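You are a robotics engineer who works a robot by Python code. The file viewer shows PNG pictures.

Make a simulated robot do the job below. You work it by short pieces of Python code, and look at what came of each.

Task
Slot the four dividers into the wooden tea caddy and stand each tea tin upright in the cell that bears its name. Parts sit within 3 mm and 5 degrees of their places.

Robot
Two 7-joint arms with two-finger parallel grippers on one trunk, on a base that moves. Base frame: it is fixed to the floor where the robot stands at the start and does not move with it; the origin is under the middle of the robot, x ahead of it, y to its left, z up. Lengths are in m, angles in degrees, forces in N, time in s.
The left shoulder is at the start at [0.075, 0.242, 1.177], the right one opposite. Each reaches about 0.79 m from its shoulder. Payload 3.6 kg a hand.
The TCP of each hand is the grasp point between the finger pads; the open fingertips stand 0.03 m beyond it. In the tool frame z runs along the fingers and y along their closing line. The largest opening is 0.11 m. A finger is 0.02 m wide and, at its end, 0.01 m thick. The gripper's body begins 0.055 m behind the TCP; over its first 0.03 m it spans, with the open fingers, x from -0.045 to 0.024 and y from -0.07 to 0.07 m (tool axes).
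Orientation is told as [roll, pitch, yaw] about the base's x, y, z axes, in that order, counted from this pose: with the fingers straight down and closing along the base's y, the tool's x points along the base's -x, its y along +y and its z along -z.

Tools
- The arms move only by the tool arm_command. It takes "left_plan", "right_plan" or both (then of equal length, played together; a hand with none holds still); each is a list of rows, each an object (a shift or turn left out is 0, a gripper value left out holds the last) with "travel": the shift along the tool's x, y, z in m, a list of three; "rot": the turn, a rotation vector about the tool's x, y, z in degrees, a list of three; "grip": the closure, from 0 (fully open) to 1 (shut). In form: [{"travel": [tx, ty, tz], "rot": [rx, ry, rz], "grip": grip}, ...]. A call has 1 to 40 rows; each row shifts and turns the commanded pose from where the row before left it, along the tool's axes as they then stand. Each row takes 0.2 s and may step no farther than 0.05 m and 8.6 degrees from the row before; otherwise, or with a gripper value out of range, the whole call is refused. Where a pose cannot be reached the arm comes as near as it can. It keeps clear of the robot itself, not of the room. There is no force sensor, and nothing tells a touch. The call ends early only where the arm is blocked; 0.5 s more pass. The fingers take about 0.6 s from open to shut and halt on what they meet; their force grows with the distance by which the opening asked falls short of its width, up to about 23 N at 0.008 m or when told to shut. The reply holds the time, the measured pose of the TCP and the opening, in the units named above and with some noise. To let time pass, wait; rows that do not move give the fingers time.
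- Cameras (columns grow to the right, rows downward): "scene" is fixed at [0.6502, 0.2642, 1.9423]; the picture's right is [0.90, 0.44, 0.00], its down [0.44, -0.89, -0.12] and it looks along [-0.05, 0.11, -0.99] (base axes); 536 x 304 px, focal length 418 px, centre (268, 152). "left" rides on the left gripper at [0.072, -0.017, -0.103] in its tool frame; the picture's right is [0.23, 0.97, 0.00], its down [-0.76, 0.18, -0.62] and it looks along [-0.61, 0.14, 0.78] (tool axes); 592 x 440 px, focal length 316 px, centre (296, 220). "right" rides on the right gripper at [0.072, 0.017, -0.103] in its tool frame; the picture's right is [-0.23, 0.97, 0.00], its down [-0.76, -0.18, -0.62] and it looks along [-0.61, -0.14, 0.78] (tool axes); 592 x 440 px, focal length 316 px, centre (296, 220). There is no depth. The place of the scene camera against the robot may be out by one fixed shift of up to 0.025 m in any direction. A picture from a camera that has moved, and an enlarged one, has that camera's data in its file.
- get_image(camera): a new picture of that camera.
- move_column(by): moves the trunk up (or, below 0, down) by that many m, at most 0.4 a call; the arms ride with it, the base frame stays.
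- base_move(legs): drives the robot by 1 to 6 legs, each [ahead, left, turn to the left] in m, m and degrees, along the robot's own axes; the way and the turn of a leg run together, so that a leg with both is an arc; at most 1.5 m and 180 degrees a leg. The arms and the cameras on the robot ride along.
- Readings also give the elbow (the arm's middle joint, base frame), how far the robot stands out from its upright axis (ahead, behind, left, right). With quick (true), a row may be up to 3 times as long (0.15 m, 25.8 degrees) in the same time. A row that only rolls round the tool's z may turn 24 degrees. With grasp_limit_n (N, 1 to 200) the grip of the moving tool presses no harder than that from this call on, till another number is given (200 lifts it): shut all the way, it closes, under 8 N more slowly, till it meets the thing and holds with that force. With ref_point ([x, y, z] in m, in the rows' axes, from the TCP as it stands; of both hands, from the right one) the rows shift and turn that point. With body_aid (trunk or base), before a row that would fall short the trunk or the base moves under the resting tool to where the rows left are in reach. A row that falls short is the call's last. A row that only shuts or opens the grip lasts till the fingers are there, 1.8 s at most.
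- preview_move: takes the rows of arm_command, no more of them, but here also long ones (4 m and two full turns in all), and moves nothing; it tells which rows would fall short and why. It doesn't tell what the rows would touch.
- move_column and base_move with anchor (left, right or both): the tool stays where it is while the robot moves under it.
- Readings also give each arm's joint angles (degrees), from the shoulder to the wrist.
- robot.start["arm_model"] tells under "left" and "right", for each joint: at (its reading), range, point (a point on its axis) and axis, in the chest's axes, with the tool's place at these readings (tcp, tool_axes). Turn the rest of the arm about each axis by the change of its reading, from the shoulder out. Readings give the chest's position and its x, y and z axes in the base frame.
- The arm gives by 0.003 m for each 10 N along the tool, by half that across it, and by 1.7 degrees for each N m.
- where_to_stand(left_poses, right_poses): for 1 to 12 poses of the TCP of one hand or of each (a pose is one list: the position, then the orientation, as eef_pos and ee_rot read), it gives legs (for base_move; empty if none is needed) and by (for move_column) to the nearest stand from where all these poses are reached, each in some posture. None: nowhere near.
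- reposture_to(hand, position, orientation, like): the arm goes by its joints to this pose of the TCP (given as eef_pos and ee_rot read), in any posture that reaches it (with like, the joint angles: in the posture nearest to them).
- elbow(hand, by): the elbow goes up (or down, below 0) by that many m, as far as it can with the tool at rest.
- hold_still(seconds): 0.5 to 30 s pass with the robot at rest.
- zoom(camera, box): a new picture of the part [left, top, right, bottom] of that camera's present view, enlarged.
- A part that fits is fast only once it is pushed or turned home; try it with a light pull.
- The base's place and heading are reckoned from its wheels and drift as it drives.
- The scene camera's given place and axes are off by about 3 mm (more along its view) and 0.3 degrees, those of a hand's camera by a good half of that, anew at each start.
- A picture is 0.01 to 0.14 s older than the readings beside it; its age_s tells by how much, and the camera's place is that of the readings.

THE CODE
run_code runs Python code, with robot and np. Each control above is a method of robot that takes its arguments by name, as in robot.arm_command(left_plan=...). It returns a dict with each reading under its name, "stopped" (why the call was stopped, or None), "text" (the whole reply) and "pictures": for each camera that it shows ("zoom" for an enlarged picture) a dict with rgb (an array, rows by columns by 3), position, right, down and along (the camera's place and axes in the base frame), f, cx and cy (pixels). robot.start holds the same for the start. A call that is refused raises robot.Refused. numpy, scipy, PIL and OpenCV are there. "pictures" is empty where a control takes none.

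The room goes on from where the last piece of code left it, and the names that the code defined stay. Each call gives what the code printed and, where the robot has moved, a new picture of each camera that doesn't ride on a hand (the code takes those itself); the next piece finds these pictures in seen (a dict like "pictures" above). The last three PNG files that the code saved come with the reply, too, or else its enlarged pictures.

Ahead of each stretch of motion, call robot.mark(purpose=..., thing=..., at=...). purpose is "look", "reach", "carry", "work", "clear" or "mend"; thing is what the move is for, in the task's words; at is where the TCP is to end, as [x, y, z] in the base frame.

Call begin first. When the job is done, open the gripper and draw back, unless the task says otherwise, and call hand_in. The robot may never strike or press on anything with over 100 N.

Request:
begin()

```text
The code runs in /workdir/runs/start0.
time: 0.0
left_eef_pos: [0.3195, 0.4872, 1.1951]
left_ee_rot: [0.0, 0.1, 0.1]
left_gripper_width: 0.1102
left_joint angles: [29.4, 131.8, -15.2, 107.1, 163.9, -106.6, 36.8]
left_elbow: [0.0305, 0.4796, 1.3792]
right_eef_pos: [0.4083, 0.0614, 1.2156]
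right_ee_rot: [0.0, 0.0, 0.0]
right_gripper_width: 0.1101
right_joint angles: [136.9, 0.0, -94.5, 77.6, -90.3, 115.5, -140.9]
right_elbow: [0.3241, -0.2122, 1.3698]
trunk travel left (down, up): [-0.293, 0.47]
robot x, y, heading: [0.0003, 0.0011, -0.0]
stands out: [0.466, 0.284, 0.558, 0.295]
chest position: [0.0563, 0.0004, 1.1788]
chest axes: [[0.9881, 0.0, -0.154], [0.0, 1.0, -0.0002], [0.154, 0.0002, 0.9881]]
at 0 s; pictures: scene
```

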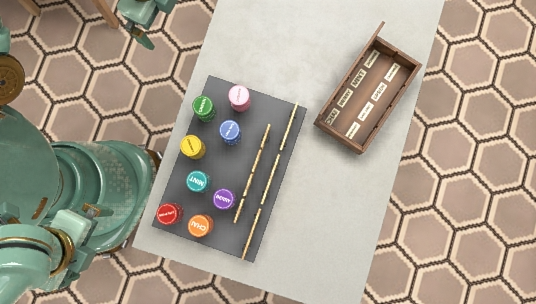

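```python
import pprint
print({k:(v if k not in('pictures',) else list(v.keys())) for k,v in robot.start.items() if k!='text'})
s=robot.start['pictures']['scene']
print({k:v for k,v in s.items() if k!='rgb'})
z1=robot.zoom(camera='scene',box=[300,10,440,165])
z2=robot.zoom(camera='scene',box=[140,65,320,270])
print({k:v for k,v in z1['pictures']['zoom'].items() if k!='rgb'}, z1['pictures']['zoom']['rgb'].shape)
```

```text
{'stopped': None, 'time': 0.0, 'left_eef_pos': [0.3195, 0.4872, 1.1951], 'left_ee_rot': [0.0, 0.1, 0.1], 'left_gripper_width': 0.1102, 'left_joint angles': [29.4, 131.8, -15.2, 107.1, 163.9, -106.6, 36.8], 'left_elbow': [0.0305, 0.4796, 1.3792], 'right_eef_pos': [0.4083, 0.0614, 1.2156], 'right_ee_rot': [0.0, 0.0, 0.0], 'right_gripper_width': 0.1101, 'right_joint angles': [136.9, 0.0, -94.5, 77.6, -90.3, 115.5, -140.9], 'right_elbow': [0.3241, -0.2122, 1.3698], 'trunk travel left (down, up)': [-0.293, 0.47], 'robot x, y, heading': [0.0003, 0.0011, -0.0], 'stands out': [0.466, 0.284, 0.558, 0.295], 'chest position': [0.0563, 0.0004, 1.1788], 'chest axes': [[0.9881, 0.0, -0.154], [0.0, 1.0, -0.0002], [0.154, 0.0002, 0.9881]], 'pictures': ['scene', 'right', 'left'], 'arm_model': {'left': {'at': [29.44, 131.85, -15.23, 107.15, 163.86, -106.65, 36.84], 'range': [[-66.0, 170.0], [-23.0, 147.0], [-147.0, 147.0], [2.0, 144.0], [-164.0, 164.0], [-164.0, 164.0], [-172.0, 172.0]], 'point': [[0.0195, 0.1734, 0.0002], [0.0195, 0.2414, 0.0003], [-0.0113, 0.3111, 0.0546], [-0.0557, 0.4789, 0.1904], [0.0346, 0.4964, 0.2202], [0.2288, 0.4861, 0.2437], [0.2373, 0.4862, 0.1893]], 'axis': [[0.0, -1.0, -0.0002], [0.8706, -0.0001, 0.4919], [0.3282, -0.7448, -0.581], [0.1249, 0.6439, -0.7548], [-0.9915, 0.0522, -0.1196], [-0.5907, -0.6932, 0.4129], [-0.1549, -0.0012, 0.9879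]], 'slides': [False, False, False, False, False, False, False], 'tcp': [0.2582, 0.4864, 0.0559], 'tool_axes': [[-0.9879, 0.0007, -0.1549], [0.0005, 1.0, 0.0013], [0.1549, 0.0012, -0.9879]]}, 'right': {'at': [136.9, 0.02, -94.51, 77.57, -90.3, 115.47, -140.95], 'range': [[-66.0, 170.0], [-23.0, 147.0], [-147.0, 147.0], [2.0, 144.0], [-164.0, 164.0], [-164.0, 164.0], [-172.0, 172.0]], 'point': [[0.0195, -0.174, 0.0002], [0.0195, -0.242, 0.0001], [0.0834, -0.242, 0.0685], [0.2342, -0.213, 0.2265], [0.2721, -0.1296, 0.2573], [0.3119, 0.061, 0.2779], [0.3203, 0.0611, 0.2236]], 'axis': [[0.0, -1.0, -0.0002], [0.7304, 0.0002, -0.683], [0.683, -0.0004, 0.7304], [-0.7281, 0.0784, 0.6809], [0.2032, 0.9735, 0.1052], [-0.462, 0.6727, -0.578], [0.154, 0.0003, -0.9881]], 'slides': [False, False, False, False, False, False, False], 'tcp': [0.3411, 0.0611, 0.0902], 'tool_axes': [[-0.9881, 0.0001, -0.154], [0.0001, 1.0, 0.0003], [0.154, 0.0003, -0.9881]]}}}
{'position': array([0.6502, 0.2642, 1.9423]), 'right': array([0.8975, 0.4409, 0.    ]), 'down': array([ 0.4375, -0.8906, -0.1237]), 'along': array([-0.0546,  0.1111, -0.9923]), 'f': 417.6, 'cx': 268.0, 'cy': 152.0, 'age_s': 0.096}
{'position': array([0.6502, 0.2642, 1.9423]), 'right': array([0.8975, 0.4409, 0.    ]), 'down': array([ 0.4375, -0.8906, -0.1237]), 'along': array([-0.0546,  0.1111, -0.9923]), 'f': 819.1, 'cx': 67.9, 'cy': 278.5, 'age_s': 0.096} (304, 536, 3)
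at 0 s; pictures: 002_zoom.png, 003_zoom.png
```

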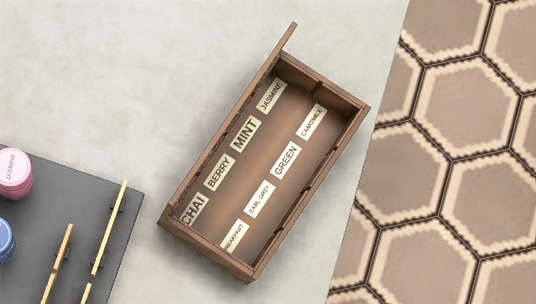

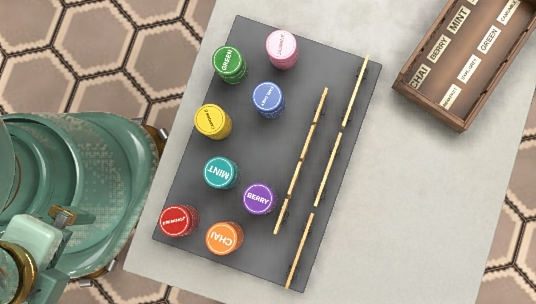

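```python
from PIL import Image
def save(p,name,scale=1):
    im=Image.fromarray(p['rgb'] if isinstance(p,dict) else p)
    if scale!=1: im=im.resize((int(im.width*scale),int(im.height*scale)),Image.LANCZOS)
    im.save(name)
L=robot.get_image(camera='left')['pictures']['left']
R=robot.get_image(camera='right')['pictures']['right']
save(L,'L.png',2);save(R,'R.png',2)
for p in (L,R): print({k:v for k,v in p.items() if k!='rgb'})
```

```text
{'position': array([0.2485, 0.4706, 1.2975]), 'right': array([-0.2266,  0.974 ,  0.0014]), 'down': array([0.7614, 0.1762, 0.6239]), 'along': array([ 0.6073,  0.1424, -0.7815]), 'f': 316.1, 'cx': 296.0, 'cy': 220.0, 'age_s': 0.023}
{'position': array([0.3365, 0.0778, 1.3212]), 'right': array([ 2.264e-01,  9.740e-01, -4.000e-04]), 'down': array([ 0.7622, -0.1769,  0.6227]), 'along': array([ 0.6065, -0.1414, -0.7825]), 'f': 316.1, 'cx': 296.0, 'cy': 220.0, 'age_s': 0.033}
at 0 s; pictures: L.png, R.png
```

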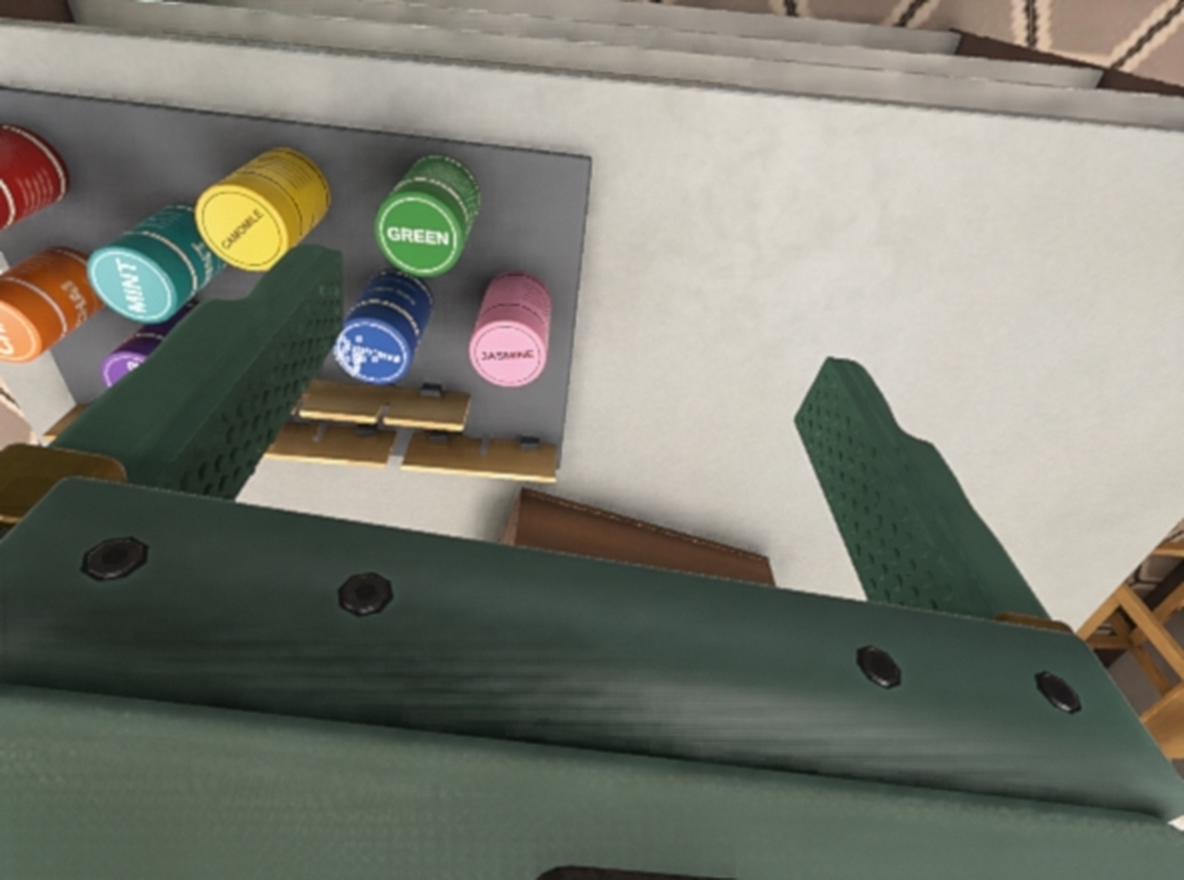

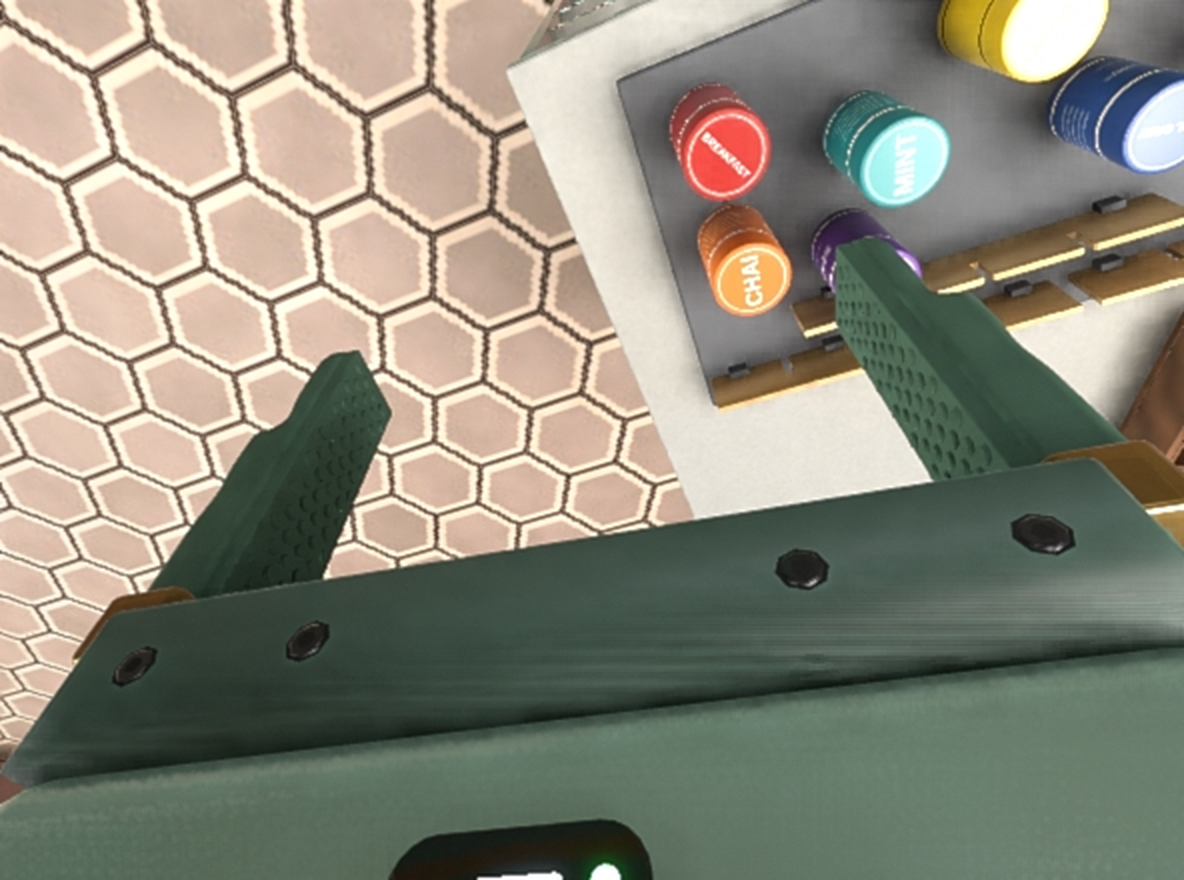

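```python
def Z(cam,box,name=None,scale=2):
    p=robot.zoom(camera=cam,box=box)['pictures']['zoom']
    if name: save(p,name,scale)
    return p
def mosaic(cam,box,mag=6,name=None):
    # stitched enlargement at magnification ~mag
    base=robot.get_image(camera=cam)['pictures'][cam]
    H,W=base['rgb'].shape[:2]
    w,h=W/mag,H/mag
    x0,y0,x1,y1=box
    out=np.zeros((int((y1-y0)*mag),int((x1-x0)*mag),3),np.uint8)
    import cv2
    f=base['f']*mag; cx=(base['cx']-x0)*mag; cy=(base['cy']-y0)*mag
    ys=np.arange(y0,y1,h*0.9); xs=np.arange(x0,x1,w*0.9)
    for y in ys:
        for x in xs:
            xx=min(x,W-w); yy=min(y,H-h)
            p=robot.zoom(camera=cam,box=[float(xx),float(yy),float(xx+w),float(yy+h)])['pictures']['zoom']
            k=f/p['f']
            M=np.array([[k,0,cx-k*p['cx']+0.5*(k-1)],[0,k,cy-k*p['cy']+0.5*(k-1)]])
            wv=cv2.warpAffine(p['rgb'],M,(out.shape[1],out.shape[0]),flags=cv2.INTER_CUBIC,borderMode=cv2.BORDER_REPLICATE)
            m=cv2.warpAffine(np.ones(p['rgb'].shape[:2],np.uint8),M,(out.shape[1],out.shape[0]),flags=cv2.INTER_NEAREST)
            out[m>0]=wv[m>0]
    r=dict(base); r.update(rgb=out,f=f,cx=cx,cy=cy)
    if name: save(r,name)
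    return r
S_cad=mosaic('scene',[305,15,430,162],6,'cad.png')
S_mat=mosaic('scene',[145,70,315,268],6,'mat.png')
print(S_cad['rgb'].shape,S_mat['rgb'].shape)
```

```text
(882, 750, 3) (1188, 1020, 3)
at 0 s; pictures: cad.png, mat.png
```

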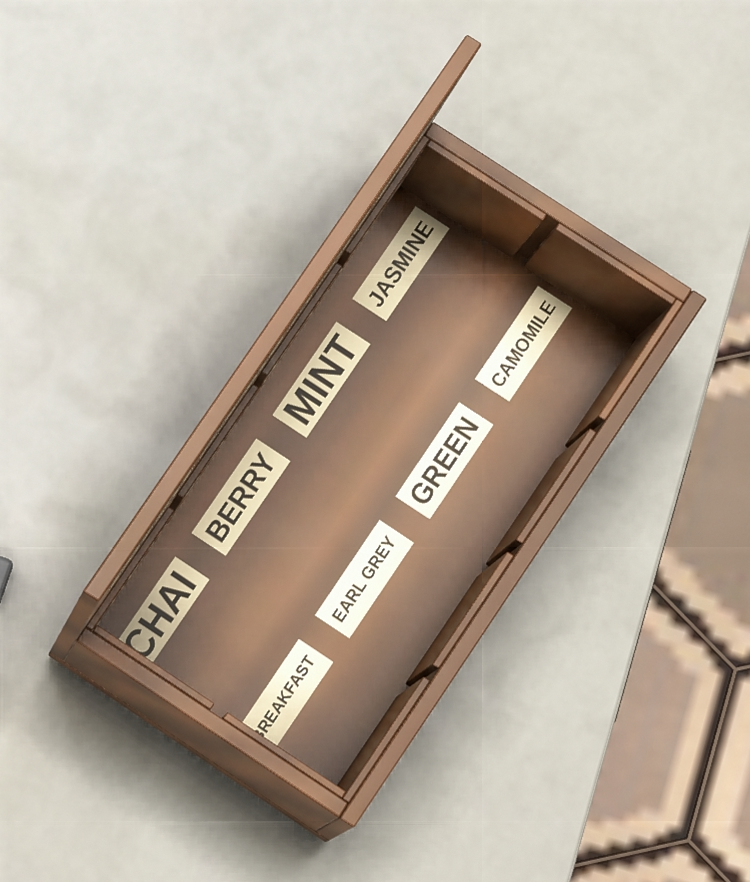

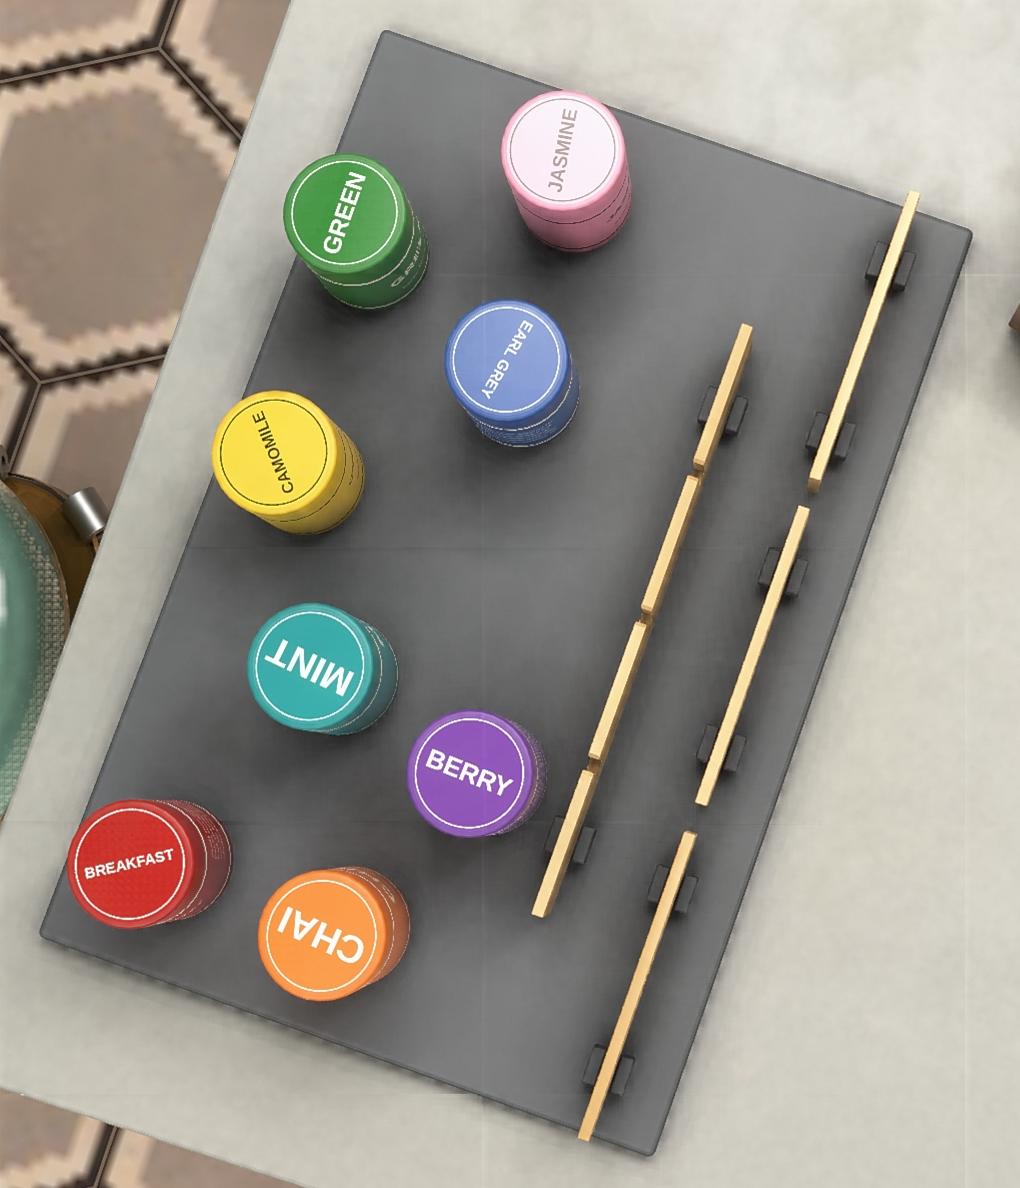

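```python
L_a=mosaic('left',[0,40,400,300],3,'La.png')
R_a=mosaic('right',[290,0,592,260],4,'Ra.png')
```

```text
at 0 s; pictures: La.png, Ra.png
```

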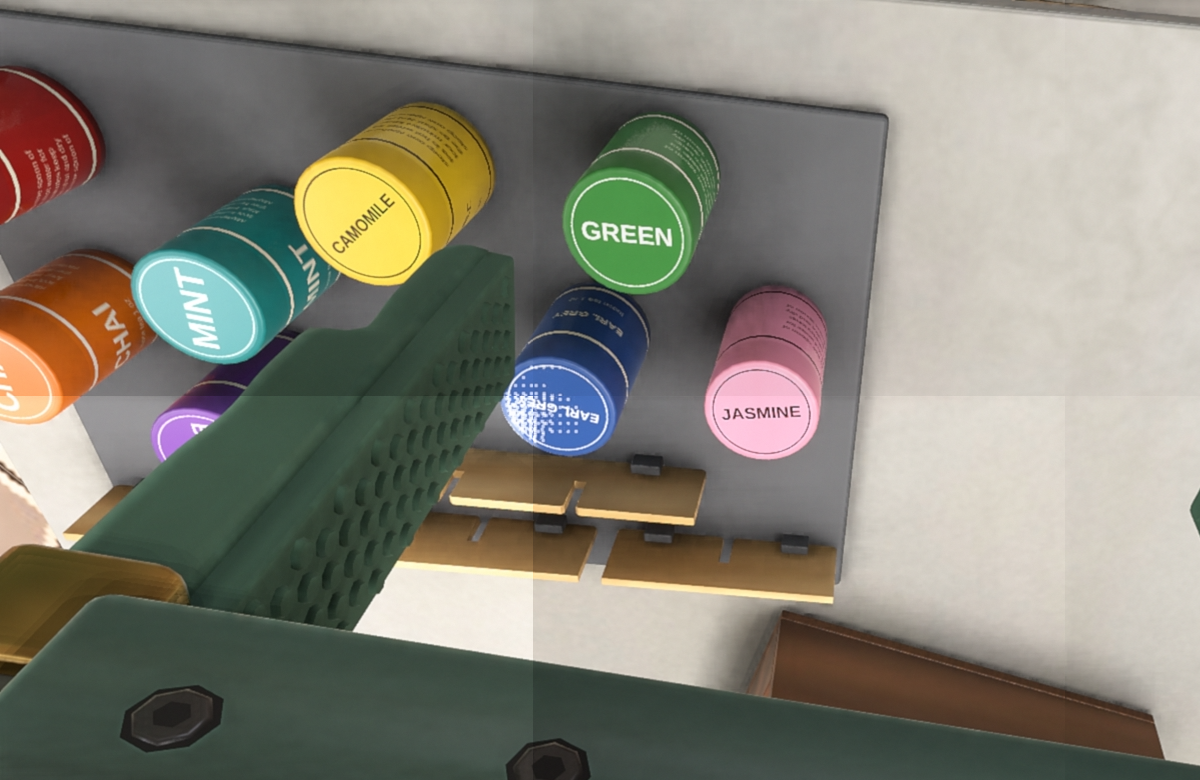

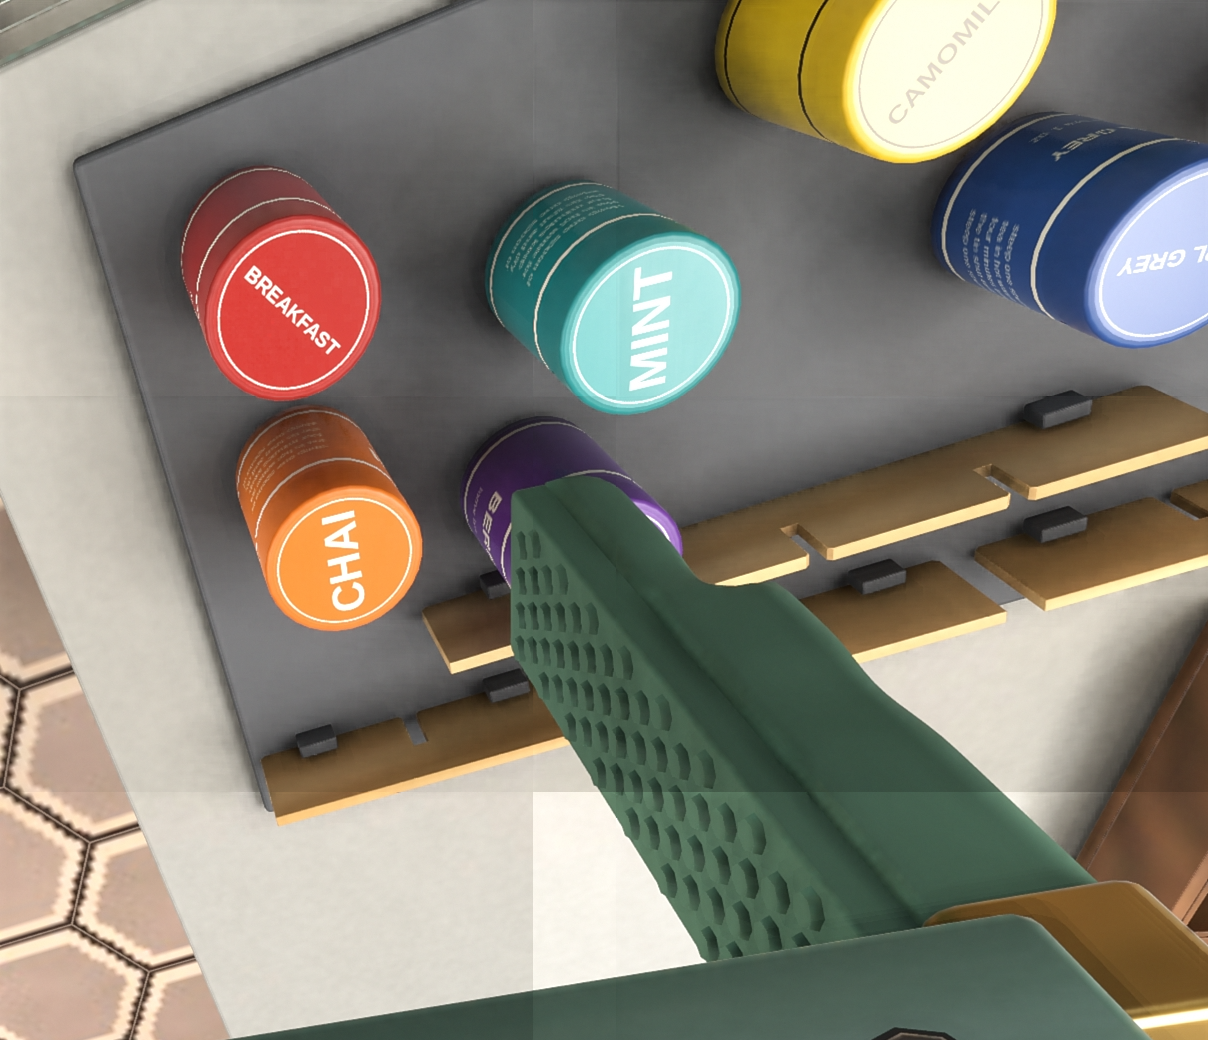

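```python
from scipy.optimize import least_squares
from scipy.spatial.transform import Rotation as Rot
import cv2
np.set_printoptions(precision=4,suppress=True,linewidth=160)
def ray(p,u,v):
    d=p['along']+p['right']*(u-p['cx'])/p['f']+p['down']*(v-p['cy'])/p['f']
    return np.array(p['position']),d/np.linalg.norm(d)
def proj(p,X):
    d=np.asarray(X)-p['position']
    z=d@p['along']
    return np.stack([p['cx']+p['f']*(d@p['right'])/z,p['cy']+p['f']*(d@p['down'])/z],-1)
def onz(p,u,v,z):
    o,d=ray(p,u,v); return o+d*(z-o[2])/d[2]
def tri(obs):
    A=np.zeros((3,3));b=np.zeros(3)
    for p,u,v in obs:
        o,d=ray(p,u,v);M=np.eye(3)-np.outer(d,d);A+=M;b+=M@o
    X=np.linalg.solve(A,b)
    return X,[round(float(np.linalg.norm(np.cross(X-ray(*ob)[0],ray(*ob)[1])))*1000,1) for ob in obs]
pts={
'matA':[(S_mat,385,30),(L_a,888,115)],
'matB':[(S_mat,972,232),(L_a,840,582)],
'matC':[(S_mat,654,1157),(R_a,266,808)],
'matD':[(S_mat,40,937),(R_a,74,160)],
'green':[(S_mat,343,213),(L_a,627,232)],
'jasmine':[(S_mat,563,151),(L_a,762,411)],
'earl':[(S_mat,507,359),(L_a,558,409)],
'camo':[(S_mat,272,451),(L_a,362,223)],
'mint':[(S_mat,309,667),(L_a,196,307),(R_a,651,327)],
'break':[(S_mat,129,863),(R_a,293,309)],
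'chai':[(S_mat,321,935),(R_a,344,561)],
'longL':[(S_mat,746,325),(L_a,695,520)],
'longR':[(S_mat,538,915),(R_a,451,668)],
's1L':[(S_mat,914,192),(L_a,833,599)],
's1R':[(S_mat,814,489),(L_a,603,582),(R_a,1046,604)],
's2L':[(S_mat,803,507),(L_a,579,578),(R_a,1004,616)],
's3R':[(S_mat,584,1138),(R_a,279,820)],
}
for k,o in pts.items(): print(k,*tri(o))
```

```text
matA [0.3582 0.499  0.8632] [2.6, 2.6]
matB [0.6319 0.5327 0.8556] [2.9, 2.9]
matC [0.6845 0.1122 0.8503] [2.9, 2.9]
matD [0.409  0.0798 0.8588] [3.1, 3.1]
green [0.4002 0.4064 0.9453] [1.4, 1.4]
jasmine [0.4683 0.4684 0.9421] [2.4, 2.4]
earl [0.4867 0.3819 0.9428] [1.8, 1.8]
camo [0.4194 0.3079 0.9439] [0.4, 0.4]
mint [0.4745 0.2342 0.9362] [4.3, 0.2, 4.4]
break [0.4458 0.1337 0.9399] [4.1, 4.1]
chai [0.5265 0.1422 0.9392] [3.9, 3.9]
longL [0.5643 0.4433 0.9046] [2.2, 2.2]
longR [0.598  0.1842 0.9007] [3.8, 3.8]
s1L [0.6032 0.5251 0.9042] [3.2, 3.2]
s1R [0.6225 0.3949 0.8987] [2.1, 0.8, 2.2]
s2L [0.6227 0.3829 0.899 ] [5.1, 0.8, 4.5]
s3R [0.6541 0.1133 0.901 ] [2.9, 2.9]
at 0 s; pictures: none, as the robot has not moved
```

```python
def adj(p,dt,dr=np.zeros(3)):
    q=dict(p);Rm=Rot.from_rotvec(dr).as_matrix()
    q['position']=p['position']+dt
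    for k in('right','down','along'): q[k]=Rm@p[k]
    return q
names=list(pts)
X0=np.array([tri(pts[k])[0] for k in names])
def camid(p): return 0 if p is S_mat else (1 if p is L_a else 2)
groups=[['matA','matB','matC','matD'],['green','jasmine','earl','camo','mint','break','chai'],['longL','longR','s1L','s1R','s2L','s3R']]
def res(x):
    c=x[:18].reshape(3,6);X=x[18:].reshape(-1,3);r=[]
    cams=[adj(p,c[i,:3],c[i,3:]) for i,p in enumerate((S_mat,L_a,R_a))]
    for k,P in zip(names,X):
        for p,u,v in pts[k]:
            r+=list((proj(cams[camid(p)],P)-[u,v])/1.5)
    r+=list(c[0,:3]/0.015)+list(c[0,3:]/np.radians(.3))
    for i in(1,2): r+=list(c[i,:3]/0.0015)+list(c[i,3:]/np.radians(.2))
    for g in groups:
        zz=np.array([X[names.index(k),2] for k in g]); r+=list((zz-zz.mean())/0.0005)
    return np.array(r)
sol=least_squares(res,np.r_[np.zeros(18),X0.ravel()],x_scale=0.001)
c=sol.x[:18].reshape(3,6);print(c[:,:3],np.degrees(c[:,3:]),sol.cost)
for k,P in zip(names,sol.x[18:].reshape(-1,3)): print(k,P)
Sc=adj(S_cad,c[0,:3],c[0,3:]); Sm=adj(S_mat,c[0,:3],c[0,3:]); La=adj(L_a,c[1,:3],c[1,3:]); Ra=adj(R_a,c[2,:3],c[2,3:])
cs=c.copy()
```

```text
[[ 0.0052 -0.0067 -0.0037]
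 [ 0.0003  0.0001  0.0004]
 [-0.0003 -0.0001 -0.0003]] [[ 0.028  -0.0954  0.1282]
 [-0.1129  0.0463  0.0221]
 [-0.1783 -0.1243 -0.0308]] 23.339583685118974
matA [0.3618 0.4973 0.8456]
matB [0.6388 0.5308 0.8456]
matC [0.6908 0.1085 0.8453]
matD [0.4131 0.075  0.8455]
green [0.4053 0.4021 0.9323]
jasmine [0.4741 0.4654 0.9322]
earl [0.493  0.3775 0.9324]
camo [0.4249 0.3017 0.9324]
mint [0.4786 0.2307 0.9322]
break [0.4505 0.1299 0.9323]
chai [0.532  0.1386 0.9323]
longL [0.5711 0.44   0.8951]
longR [0.6036 0.1809 0.895 ]
s1L [0.6099 0.5231 0.8951]
s1R [0.6265 0.3926 0.8951]
s2L [0.6274 0.3803 0.8948]
s3R [0.6606 0.1096 0.895 ]
at 0 s; pictures: none, as the robot has not moved
```

```python
print(tri([(Sc,49,655),(La,783,612)]))
for z in (0.84,):
    print('bot nearR',onz(Sc,49,655,z),onz(La,783,612,z),'nearL',onz(La,1153,715,z),'farR',onz(Sc,326,841,z))
for z in (0.89,0.90,0.91):
    print(z,'top farR',onz(Sc,355,826,z),'farL',onz(Sc,706,297,z),'nearL',onz(Sc,433,123,z),'nearR',onz(Sc,68,655,z))
for z in (1.0,1.03,1.05,1.07):
    a,b=onz(Sc,474,39,z),onz(Sc,90,596,z);print('lid',z,a,b,np.linalg.norm(a-b))
S0=adj(robot.start['pictures']['scene'],cs[0,:3],cs[0,3:])
for uv in [(133,248),(218,0),(444,0),(360,303),(295,303)]: print(uv,onz(S0,*uv,0.84))
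def crop(p,box,scale,name=None,grid=None):
    x0,y0,x1,y1=box
    im=cv2.resize(p['rgb'][y0:y1,x0:x1],None,fx=scale,fy=scale,interpolation=cv2.INTER_CUBIC)
    q=dict(p);q.update(rgb=im,f=p['f']*scale,cx=(p['cx']-x0)*scale,cy=(p['cy']-y0)*scale)
    if name: save(q,name)
    return q
C1=crop(Sc,(380,20,730,470),3,'c1.png')
C2=crop(Sc,(30,470,470,860),3,'c2.png')
```

```text
(array([0.6714, 0.4997, 0.8476]), [0.3, 0.3])
bot nearR [0.6716 0.5017 0.84  ] [0.6784 0.4999 0.84  ] nearL [0.7179 0.7767 0.84  ] farR [0.8172 0.4806 0.84  ]
0.89 top farR [0.8181 0.4816 0.89  ] farL [0.8581 0.759  0.89  ] nearL [0.7195 0.7782 0.89  ] nearR [0.6781 0.4941 0.89  ]
0.9 top farR [0.8166 0.4795 0.9   ] farL [0.8562 0.7542 0.9   ] nearL [0.7189 0.7732 0.9   ] nearR [0.6779 0.4919 0.9   ]
0.91 top farR [0.815  0.4774 0.91  ] farL [0.8543 0.7494 0.91  ] nearL [0.7183 0.7683 0.91  ] nearR [0.6776 0.4896 0.91  ]
lid 1.0 [0.7129 0.7621 1.    ] [0.6734 0.4937 1.    ] 0.2712954422488632
lid 1.03 [0.7111 0.746  1.03  ] [0.6728 0.4862 1.03  ] 0.2626241576157682
lid 1.05 [0.7099 0.7352 1.05  ] [0.6724 0.4811 1.05  ] 0.25684330119370496
lid 1.07 [0.7087 0.7245 1.07  ] [0.672  0.4761 1.07  ] 0.2510624447716416
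(133, 248) [0.3952 0.0034 0.84  ]
(218, 0) [0.2838 0.7006 0.84  ]
(444, 0) [0.8464 0.9792 0.84  ]
(360, 303) [0.9769 0.1382 0.84  ]
(295, 303) [0.8289 0.0652 0.84  ]
at 0 s; pictures: c1.png, c2.png
```

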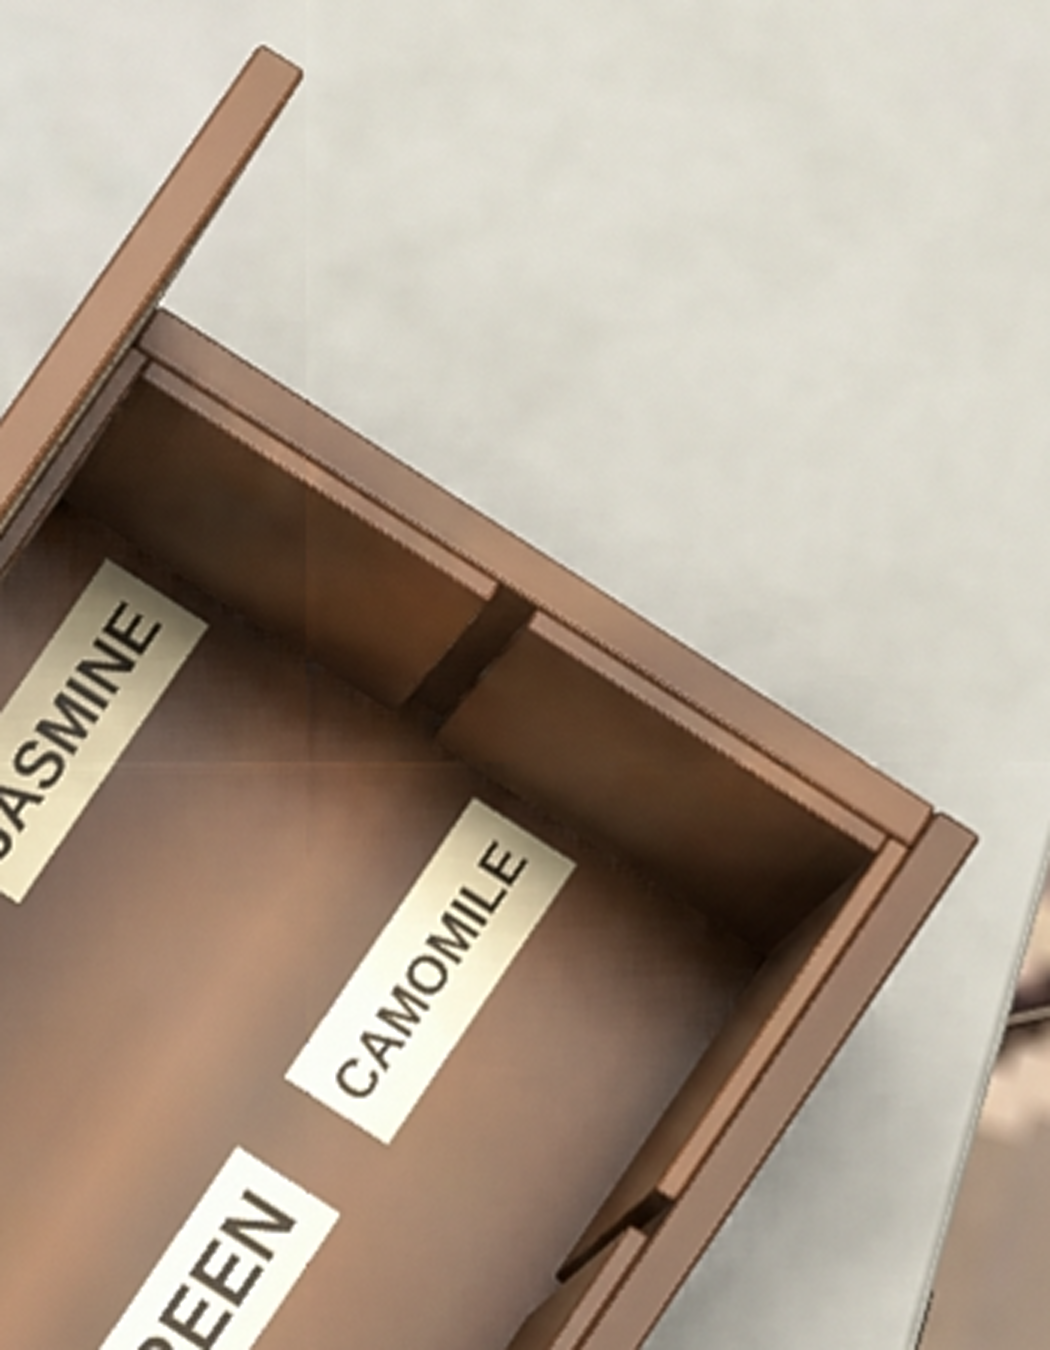

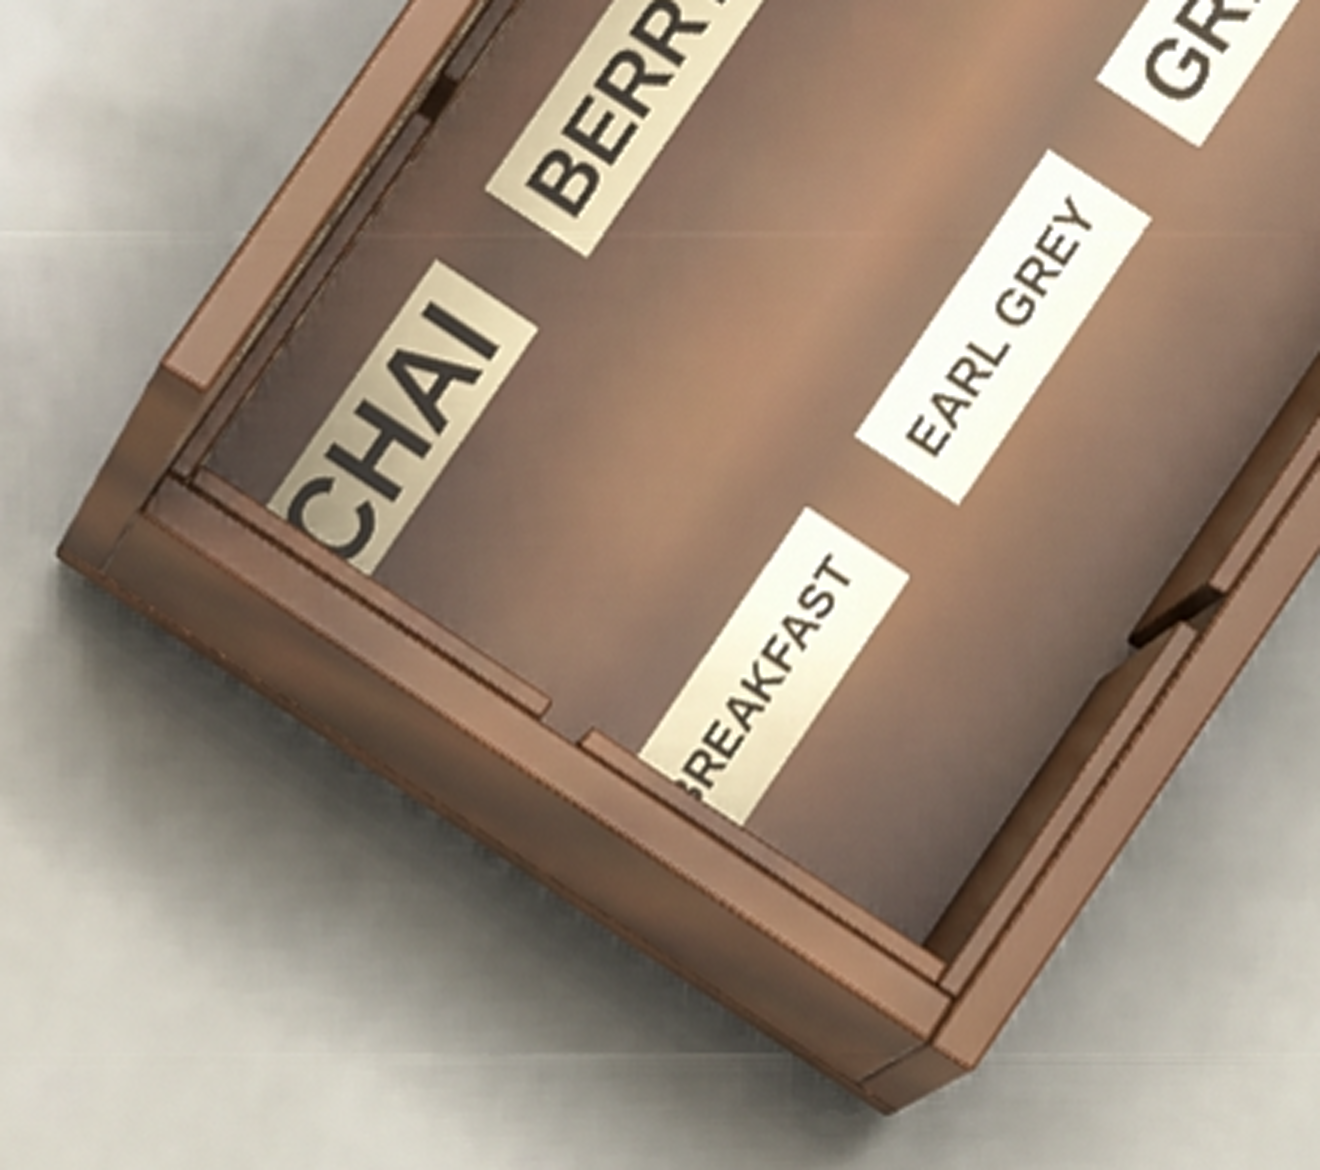

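```python
def Rz(a):
    a=np.radians(a);return np.array([[np.cos(a),-np.sin(a),0],[np.sin(a),np.cos(a),0],[0,0,1]])
# caddy frame: a = short axis (away from the robot), b = long axis (to the left)
def cadpts(x):
    cx,cy,yaw,A,B,t,zt,zl,zb,ln,zln,sw,zf=x
    P=lambda a,b,z: np.array([cx,cy,0])+Rz(yaw)@np.array([a,b,z])
    return [
    (C1,260,45,P(-A,B,zl)),(C1,303,72,P(-A+t,B,zl)),(C1,160,308,P(-A+t,B,zt)),(C1,934,810,P(A-t,B,zt)),(C1,909,845,P(A-t,B-t,zt)),(C1,138,345,P(-A+t,B-t,zt)),
    (C1,978,838,P(A,B,zt)),
    (C1,489,600,P(-sw,B-t-ln,zln)),(C1,527,627,P(sw,B-t-ln,zln)),(C1,400,708,P(-sw,B-t-ln,zf)),(C1,438,735,P(sw,B-t-ln,zf)),
    (C1,877,852,P(A-t-ln,B-t-ln,zln)),(C1,765,958,P(A-t-ln,B-t-ln,zf)),
    (C2,162,362,P(-A,-B,zl)),(C2,203,388,P(-A+t,-B,zl)),(C2,57,555,P(-A,-B,zb)),(C2,888,1115,P(A,-B,zb)),(C2,972,1070,P(A,-B,zt)),
    (C2,143,513,P(-A+t,-B,zt)),(C2,168,475,P(-A+t,-B+t,zt)),(C2,930,1043,P(A-t,-B,zt)),(C2,952,997,P(A-t,-B+t,zt)),
    (C2,551,702,P(-sw,-B+t+ln,zln)),(C2,591,729,P(sw,-B+t+ln,zln)),(C2,946,968,P(A-t-ln,-B+t+ln,zln))]
def r2(x):
    r=[]
    for p,u,v,X in cadpts(x): r+=list((proj(p,X)-[u,v])/3)
    r.append((x[8]-0.841)/0.0001)
    return np.array(r)
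x0=[0.77,0.63,-8.2,0.073,0.139,0.008,0.9,0.975,0.841,0.003,0.9,0.0035,0.848]
sol=least_squares(r2,x0,x_scale=[.001,.001,.1]+[.001]*10);print(dict(zip('cx,cy,yaw,A,B,t,zt,zl,zb,ln,zln,sw,zf'.split(','),sol.x.round(4))));print(sol.fun.round(1))
xc=sol.x.copy()
```

```text
{'cx': np.float64(0.7645), 'cy': np.float64(0.6289), 'yaw': np.float64(-8.3761), 'A': np.float64(0.0736), 'B': np.float64(0.1396), 't': np.float64(0.0071), 'zt': np.float64(0.894), 'zl': np.float64(0.9715), 'zb': np.float64(0.841), 'ln': np.float64(0.0033), 'zln': np.float64(0.894), 'sw': np.float64(0.0034), 'zf': np.float64(0.8487)}
[ 1.5  0.5  1.9  1.  -0.4 -1.   0.6 -0.2  0.2  1.2 -1.9 -0.5 -0.2 -0.5 -0.7  0.1 -0.1 -0.3 -1.6  0.5 -1.6 -0.2  0.2  0.7  1.6 -1.5  0.7  0.8  2.   2.2 -0.4
 -0.5 -0.4 -0.3 -0.8  0.1 -1.6 -0.9 -0.6 -1.8 -1.  -0.4  0.9  1.1  0.2 -0.2  0.3 -0.2  0.6 -0.1  0. ]
at 0 s; pictures: none, as the robot has not moved
```

```python
R0=np.array([[-1,0,0],[0,1,0],[0,0,-1.]])
def Rtool(rpy): return Rot.from_euler('xyz',rpy,degrees=True).as_matrix()@R0
def rpy_of(Rm): return Rot.from_matrix(Rm@R0.T).as_euler('xyz',degrees=True)
def intool(p,pos,rpy):
    Rm=Rtool(rpy);q=dict(p);q['position']=Rm.T@(p['position']-np.array(pos))
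    for k in('right','down','along'): q[k]=Rm.T@p[k]
    return q
def onplane(p,u,v,ax,val):
    o,d=ray(p,u,v); return o+d*(val-o[ax])/d[ax]
Rt=intool(R_a,robot.start['right_eef_pos'],robot.start['right_ee_rot'])
print({k:Rt[k] for k in('position','right','down','along')})
for uv in [(513,492),(513,648),(708,958),(830,940)]: print('inner',uv,onplane(Rt,*uv,1,0.055))
for uv in [(513,492),(560,478),(600,477),(640,502),(700,583),(770,584),(810,610),(880,690),(960,750),(1095,882),(930,915),(1140,882)]: print('side',uv,onplane(Rt,*uv,0,0.01))
print(np.linalg.norm(onz(Sm,68,863,.931)-onz(Sm,191,863,.931)),np.linalg.norm(onz(Sm,320,869,.931)-onz(Sm,320,1001,.931)),np.linalg.norm(onz(Sm,408,773,.931)-onz(Sm,535,773,.931)))
a=mosaic('scene',[105,0,185,60],8,'g1.png')
a=mosaic('scene',[0,130,165,304],5,'g2.png')
```

```text
{'position': array([ 0.0718,  0.0164, -0.1056]), 'right': array([-0.2264,  0.974 ,  0.0004]), 'down': array([-0.7622, -0.1769, -0.6227]), 'along': array([-0.6065, -0.1414,  0.7825])}
inner (513, 492) [0.0105 0.055  0.0242]
inner (513, 648) [-0.0081  0.055   0.0237]
inner (708, 958) [-0.0082  0.055  -0.0289]
inner (830, 940) [ 0.0073  0.055  -0.0439]
side (513, 492) [0.01   0.0553 0.0252]
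side (560, 478) [0.01   0.0604 0.0261]
side (600, 477) [0.01   0.0639 0.0243]
side (640, 502) [0.01   0.0652 0.0169]
side (700, 583) [ 0.01    0.0638 -0.0009]
side (770, 584) [ 0.01    0.0686 -0.0034]
side (810, 610) [ 0.01    0.0695 -0.0088]
side (880, 690) [ 0.01    0.0686 -0.0217]
side (960, 750) [ 0.01    0.0695 -0.0304]
side (1095, 882) [ 0.01    0.0692 -0.0452]
side (930, 915) [ 0.01    0.0596 -0.0457]
side (1140, 882) [ 0.01    0.0713 -0.0458]
0.04890131422315937 0.051604366357558704 0.050737383479525076
at 0 s; pictures: g1.png, g2.png
```

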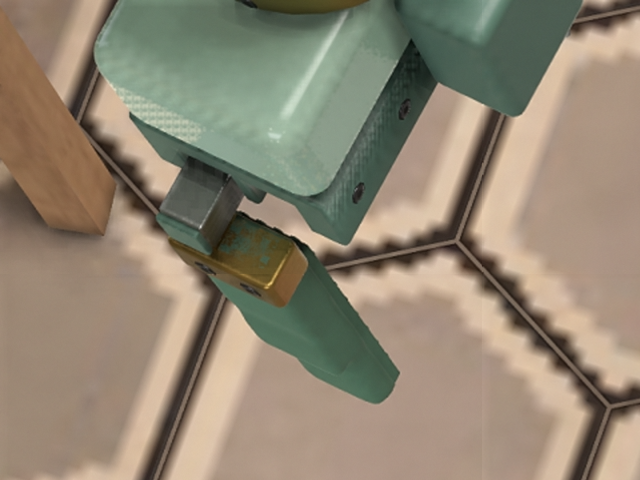

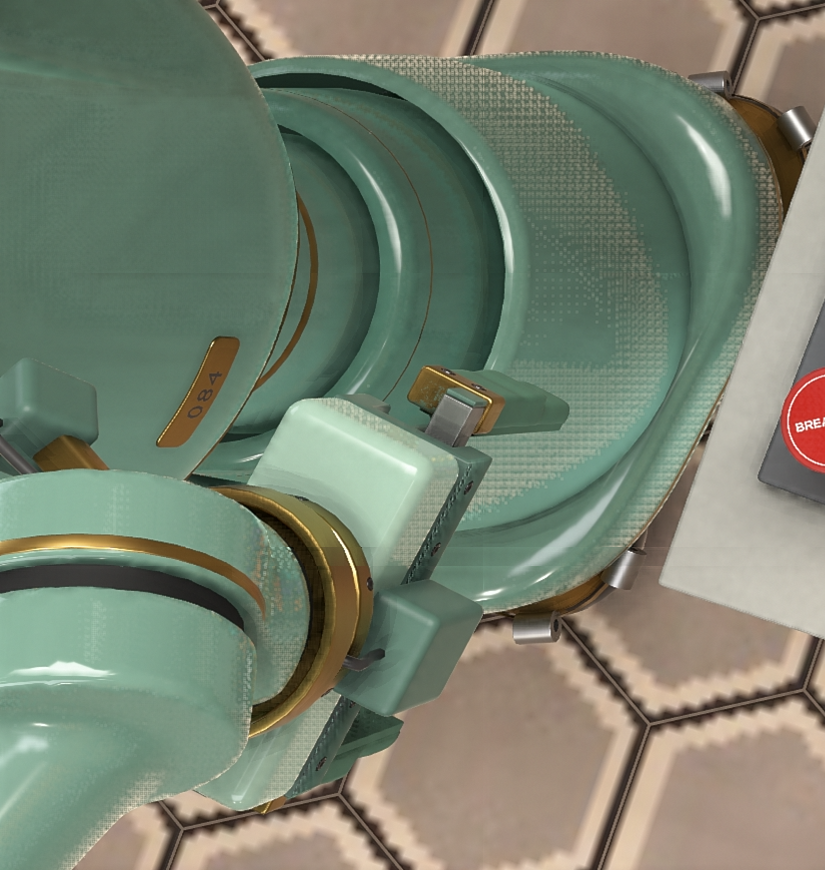

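```python
G2=adj(a,cs[0,:3],cs[0,3:])
for uv in [(800,125),(710,82),(625,570),(535,630)]: print('wheel',onz(G2,*uv,0.08))
for uv in [(780,230),(760,130),(700,70),(620,55),(500,55),(400,58),(720,400),(650,520),(560,585),(480,612)]: print('shell',onz(G2,*uv,0.15),onz(G2,*uv,0.25))
for uv in [(390,585),(440,582),(482,603),(400,712),(340,690)]: print('cube',onz(G2,*uv,1.33)-[0.4083,0.0614,1.2156])
def cad(a_,b_,z): return np.array([xc[0],xc[1],0])+Rz(xc[2])@np.array([a_,b_,z])
def P6(p,yaw): return [float(v) for v in p]+[0,0,float(yaw)]
for yaw in (-8,-98,82,172):
    poses=[P6(cad(a_,b_,0.945),yaw) for a_ in(-.032,.032) for b_ in (-.097,.097)]
    print(yaw,'cells only',robot.where_to_stand(left_poses=poses)['text'])
    poses+=[P6([0.4505,0.13,0.945],yaw),P6([0.405,0.40,0.945],yaw),P6([0.652,0.175,0.91],-83)]
    print(yaw,'all',robot.where_to_stand(left_poses=poses)['text'])
```

```text
wheel [0.1282 0.2398 0.08  ]
wheel [0.0374 0.2383 0.08  ]
wheel [ 0.1757 -0.1728  0.08  ]
wheel [ 0.1301 -0.2523  0.08  ]
shell [0.1754 0.153  0.15  ] [0.2022 0.1588 0.25  ]
shell [0.1192 0.2214 0.15  ] [0.1492 0.2234 0.25  ]
shell [0.0479 0.2444 0.15  ] [0.0819 0.2452 0.25  ]
shell [-0.0204  0.2253  0.15  ] [0.0174 0.2271 0.25  ]
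shell [-0.1134  0.1793  0.15  ] [-0.0704  0.1837  0.25  ]
shell [-0.1896  0.1387  0.15  ] [-0.1424  0.1453  0.25  ]
shell [0.1979 0.0032 0.15  ] [0.2235 0.0174 0.25  ]
shell [ 0.1927 -0.111   0.15  ] [ 0.2186 -0.0904  0.25  ]
shell [ 0.1508 -0.1915  0.15  ] [ 0.179  -0.1664  0.25  ]
shell [ 0.1015 -0.2406  0.15  ] [ 0.1325 -0.2128  0.25  ]
cube [0.0319 0.0219 0.1144]
cube [0.0443 0.0289 0.1144]
cube [0.0579 0.0291 0.1144]
cube [ 0.0519 -0.0076  0.1144]
cube [ 0.0336 -0.0099  0.1144]
-8 cells only legs: [[0.075, 0.375, 0.0], [0.0, 0.0, -30.0]]
by: -0.1
-8 all legs: [[0.0, 0.6, 0.0], [0.0, 0.0, -60.0]]
by: -0.2
-98 cells only legs: [[0.075, 0.375, 0.0], [0.0, 0.0, -30.0]]
by: -0.1
-98 all legs: [[0.0, 0.6, 0.0], [0.0, 0.0, -60.0]]
by: -0.2
82 cells only legs: [[0.075, 0.375, 0.0], [0.0, 0.0, -30.0]]
by: -0.1
82 all legs: [[0.0, 0.6, 0.0], [0.0, 0.0, -60.0]]
by: -0.2
172 cells only legs: [[0.075, 0.375, 0.0], [0.0, 0.0, -30.0]]
by: -0.1
172 all legs: [[0.0, 0.6, 0.0], [0.0, 0.0, -60.0]]
by: -0.2
at 0 s; pictures: scene
```

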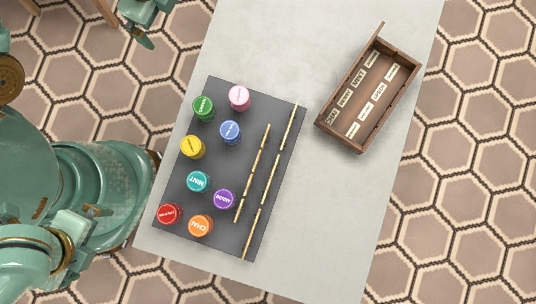

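```python
AM=robot.start['arm_model']
def fk(side,q,full=False):
    m=AM[side];Rm=np.eye(3);t=np.zeros(3);P=[];A=[]
    for i in range(7):
        p=np.array(m['point'][i]);ax=np.array(m['axis'][i]);ax=ax/np.linalg.norm(ax)
        P.append(Rm@p+t);A.append(Rm@ax)
        Ri=Rot.from_rotvec(ax*np.radians(q[i]-m['at'][i])).as_matrix()
        t=Rm@(p-Ri@p)+t;Rm=Rm@Ri
    T=Rm@np.array(m['tcp'])+t;Rt_=Rm@np.array(m['tool_axes']).T
    return (T,Rt_,np.array(P),np.array(A)) if full else (T,Rt_)
Cx=np.array(robot.start['chest axes']).T;Cp=np.array(robot.start['chest position'])
T,Rt_,P,A=fk('left',robot.start['left_joint angles'],True);print(Cp+Cx@T,rpy_of(Cx@Rt_));print(P@Cx.T+Cp)
for uv in [(113,28),(65,10),(5,62)]: print('floor',uv,onz(S0,*uv,0))
Rl=Rtool(robot.start['left_ee_rot']);pl=np.array(robot.start['left_eef_pos'])
for tgt in ([0.66,0.25,0.95],[0.68,0.25,0.95],[0.72,0.25,0.95],[0.76,0.25,0.95],[0.80,0.25,0.95],[0.85,0.25,0.95],[0.72,0.25,1.08],[0.76,0.25,1.08]):
    r=robot.preview_move(left_plan=[{'travel':list(map(float,Rl.T@(np.array(tgt)-pl)))}]);print(tgt,r['text'])
```

```text
[0.3204 0.4866 1.1941] [-0.0484 -0.0999 -0.0506]
[[0.0756 0.1738 1.176 ]
 [0.0756 0.2418 1.176 ]
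 [0.0536 0.3116 1.2344]
 [0.0308 0.4795 1.3753]
 [0.1246 0.497  1.3908]
 [0.3201 0.4867 1.3842]
 [0.3202 0.4867 1.3291]]
floor (113, 28) [-0.3916  0.6857  0.    ]
floor (65, 10) [-0.6459  0.6624  0.    ]
floor (5, 62) [-0.7734  0.3061  0.    ]
[0.66, 0.25, 0.95] left hand would fall short: row 1 (row 1: joint 1, 2 at its end (1 is at the shoulder); short by 0.072 m and 0.0 degrees; another posture of the arm reaches the last pose; with body_aid the robot looks for a place from which the rows are in reach)
[0.68, 0.25, 0.95] left hand would fall short: row 1 (row 1: joint 1, 2 at its end (1 is at the shoulder); short by 0.091 m and 0.0 degrees; the last pose is in reach with the trunk moved by -0.15 m; with body_aid the robot looks for a place from which the rows are in reach)
[0.72, 0.25, 0.95] left hand would fall short: row 1 (row 1: joint 1, 2 at its end (1 is at the shoulder); short by 0.13 m and 0.0 degrees; the last pose is in reach with the trunk moved by -0.15 m; with body_aid the robot looks for a place from which the rows are in reach)
[0.76, 0.25, 0.95] left hand would fall short: row 1 (row 1: joint 1, 2 at its end (1 is at the shoulder); short by 0.169 m and 0.0 degrees; no clear posture reaches the last pose from here; it does with the base 0.1 m ahead and 0.0 to the left and the trunk moved by -0.15; with body_aid the robot looks for a place from which the rows are in reach)
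[0.8, 0.25, 0.95] left hand would fall short: row 1 (row 1: joint 1, 2 at its end (1 is at the shoulder); short by 0.209 m and 0.0 degrees; no clear posture reaches the last pose from here; it does with the base 0.2 m ahead and 0.0 to the left; with body_aid the robot looks for a place from which the rows are in reach)
[0.85, 0.25, 0.95] left hand would fall short: row 1 (row 1: joint 1, 2 at its end (1 is at the shoulder); short by 0.259 m and 0.0 degrees; no clear posture reaches the last pose from here; it does with the base 0.2 m ahead and 0.0 to the left and the trunk moved by -0.15; with body_aid the robot looks for a place from which the rows are in reach)
[0.72, 0.25, 1.08] left hand would fall short: row 1 (row 1: joint 2 at its end (1 is at the shoulder); short by 0.124 m and 0.0 degrees; no clear posture reaches the last pose from here; it does with the base 0.1 m ahead and 0.0 to the left; it does with the tool turned by [0.0, -30.0, 0.0] degrees about the base axes; with body_aid the robot looks for a place from which the rows are in reach)
[0.76, 0.25, 1.08] left hand would fall short: row 1 (row 1: joint 1, 2 at its end (1 is at the shoulder); short by 0.163 m and 0.0 degrees; no clear posture reaches the last pose from here; it does with the base 0.2 m ahead and 0.0 to the left; with body_aid the robot looks for a place from which the rows are in reach)
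at 0 s; pictures: scene
```

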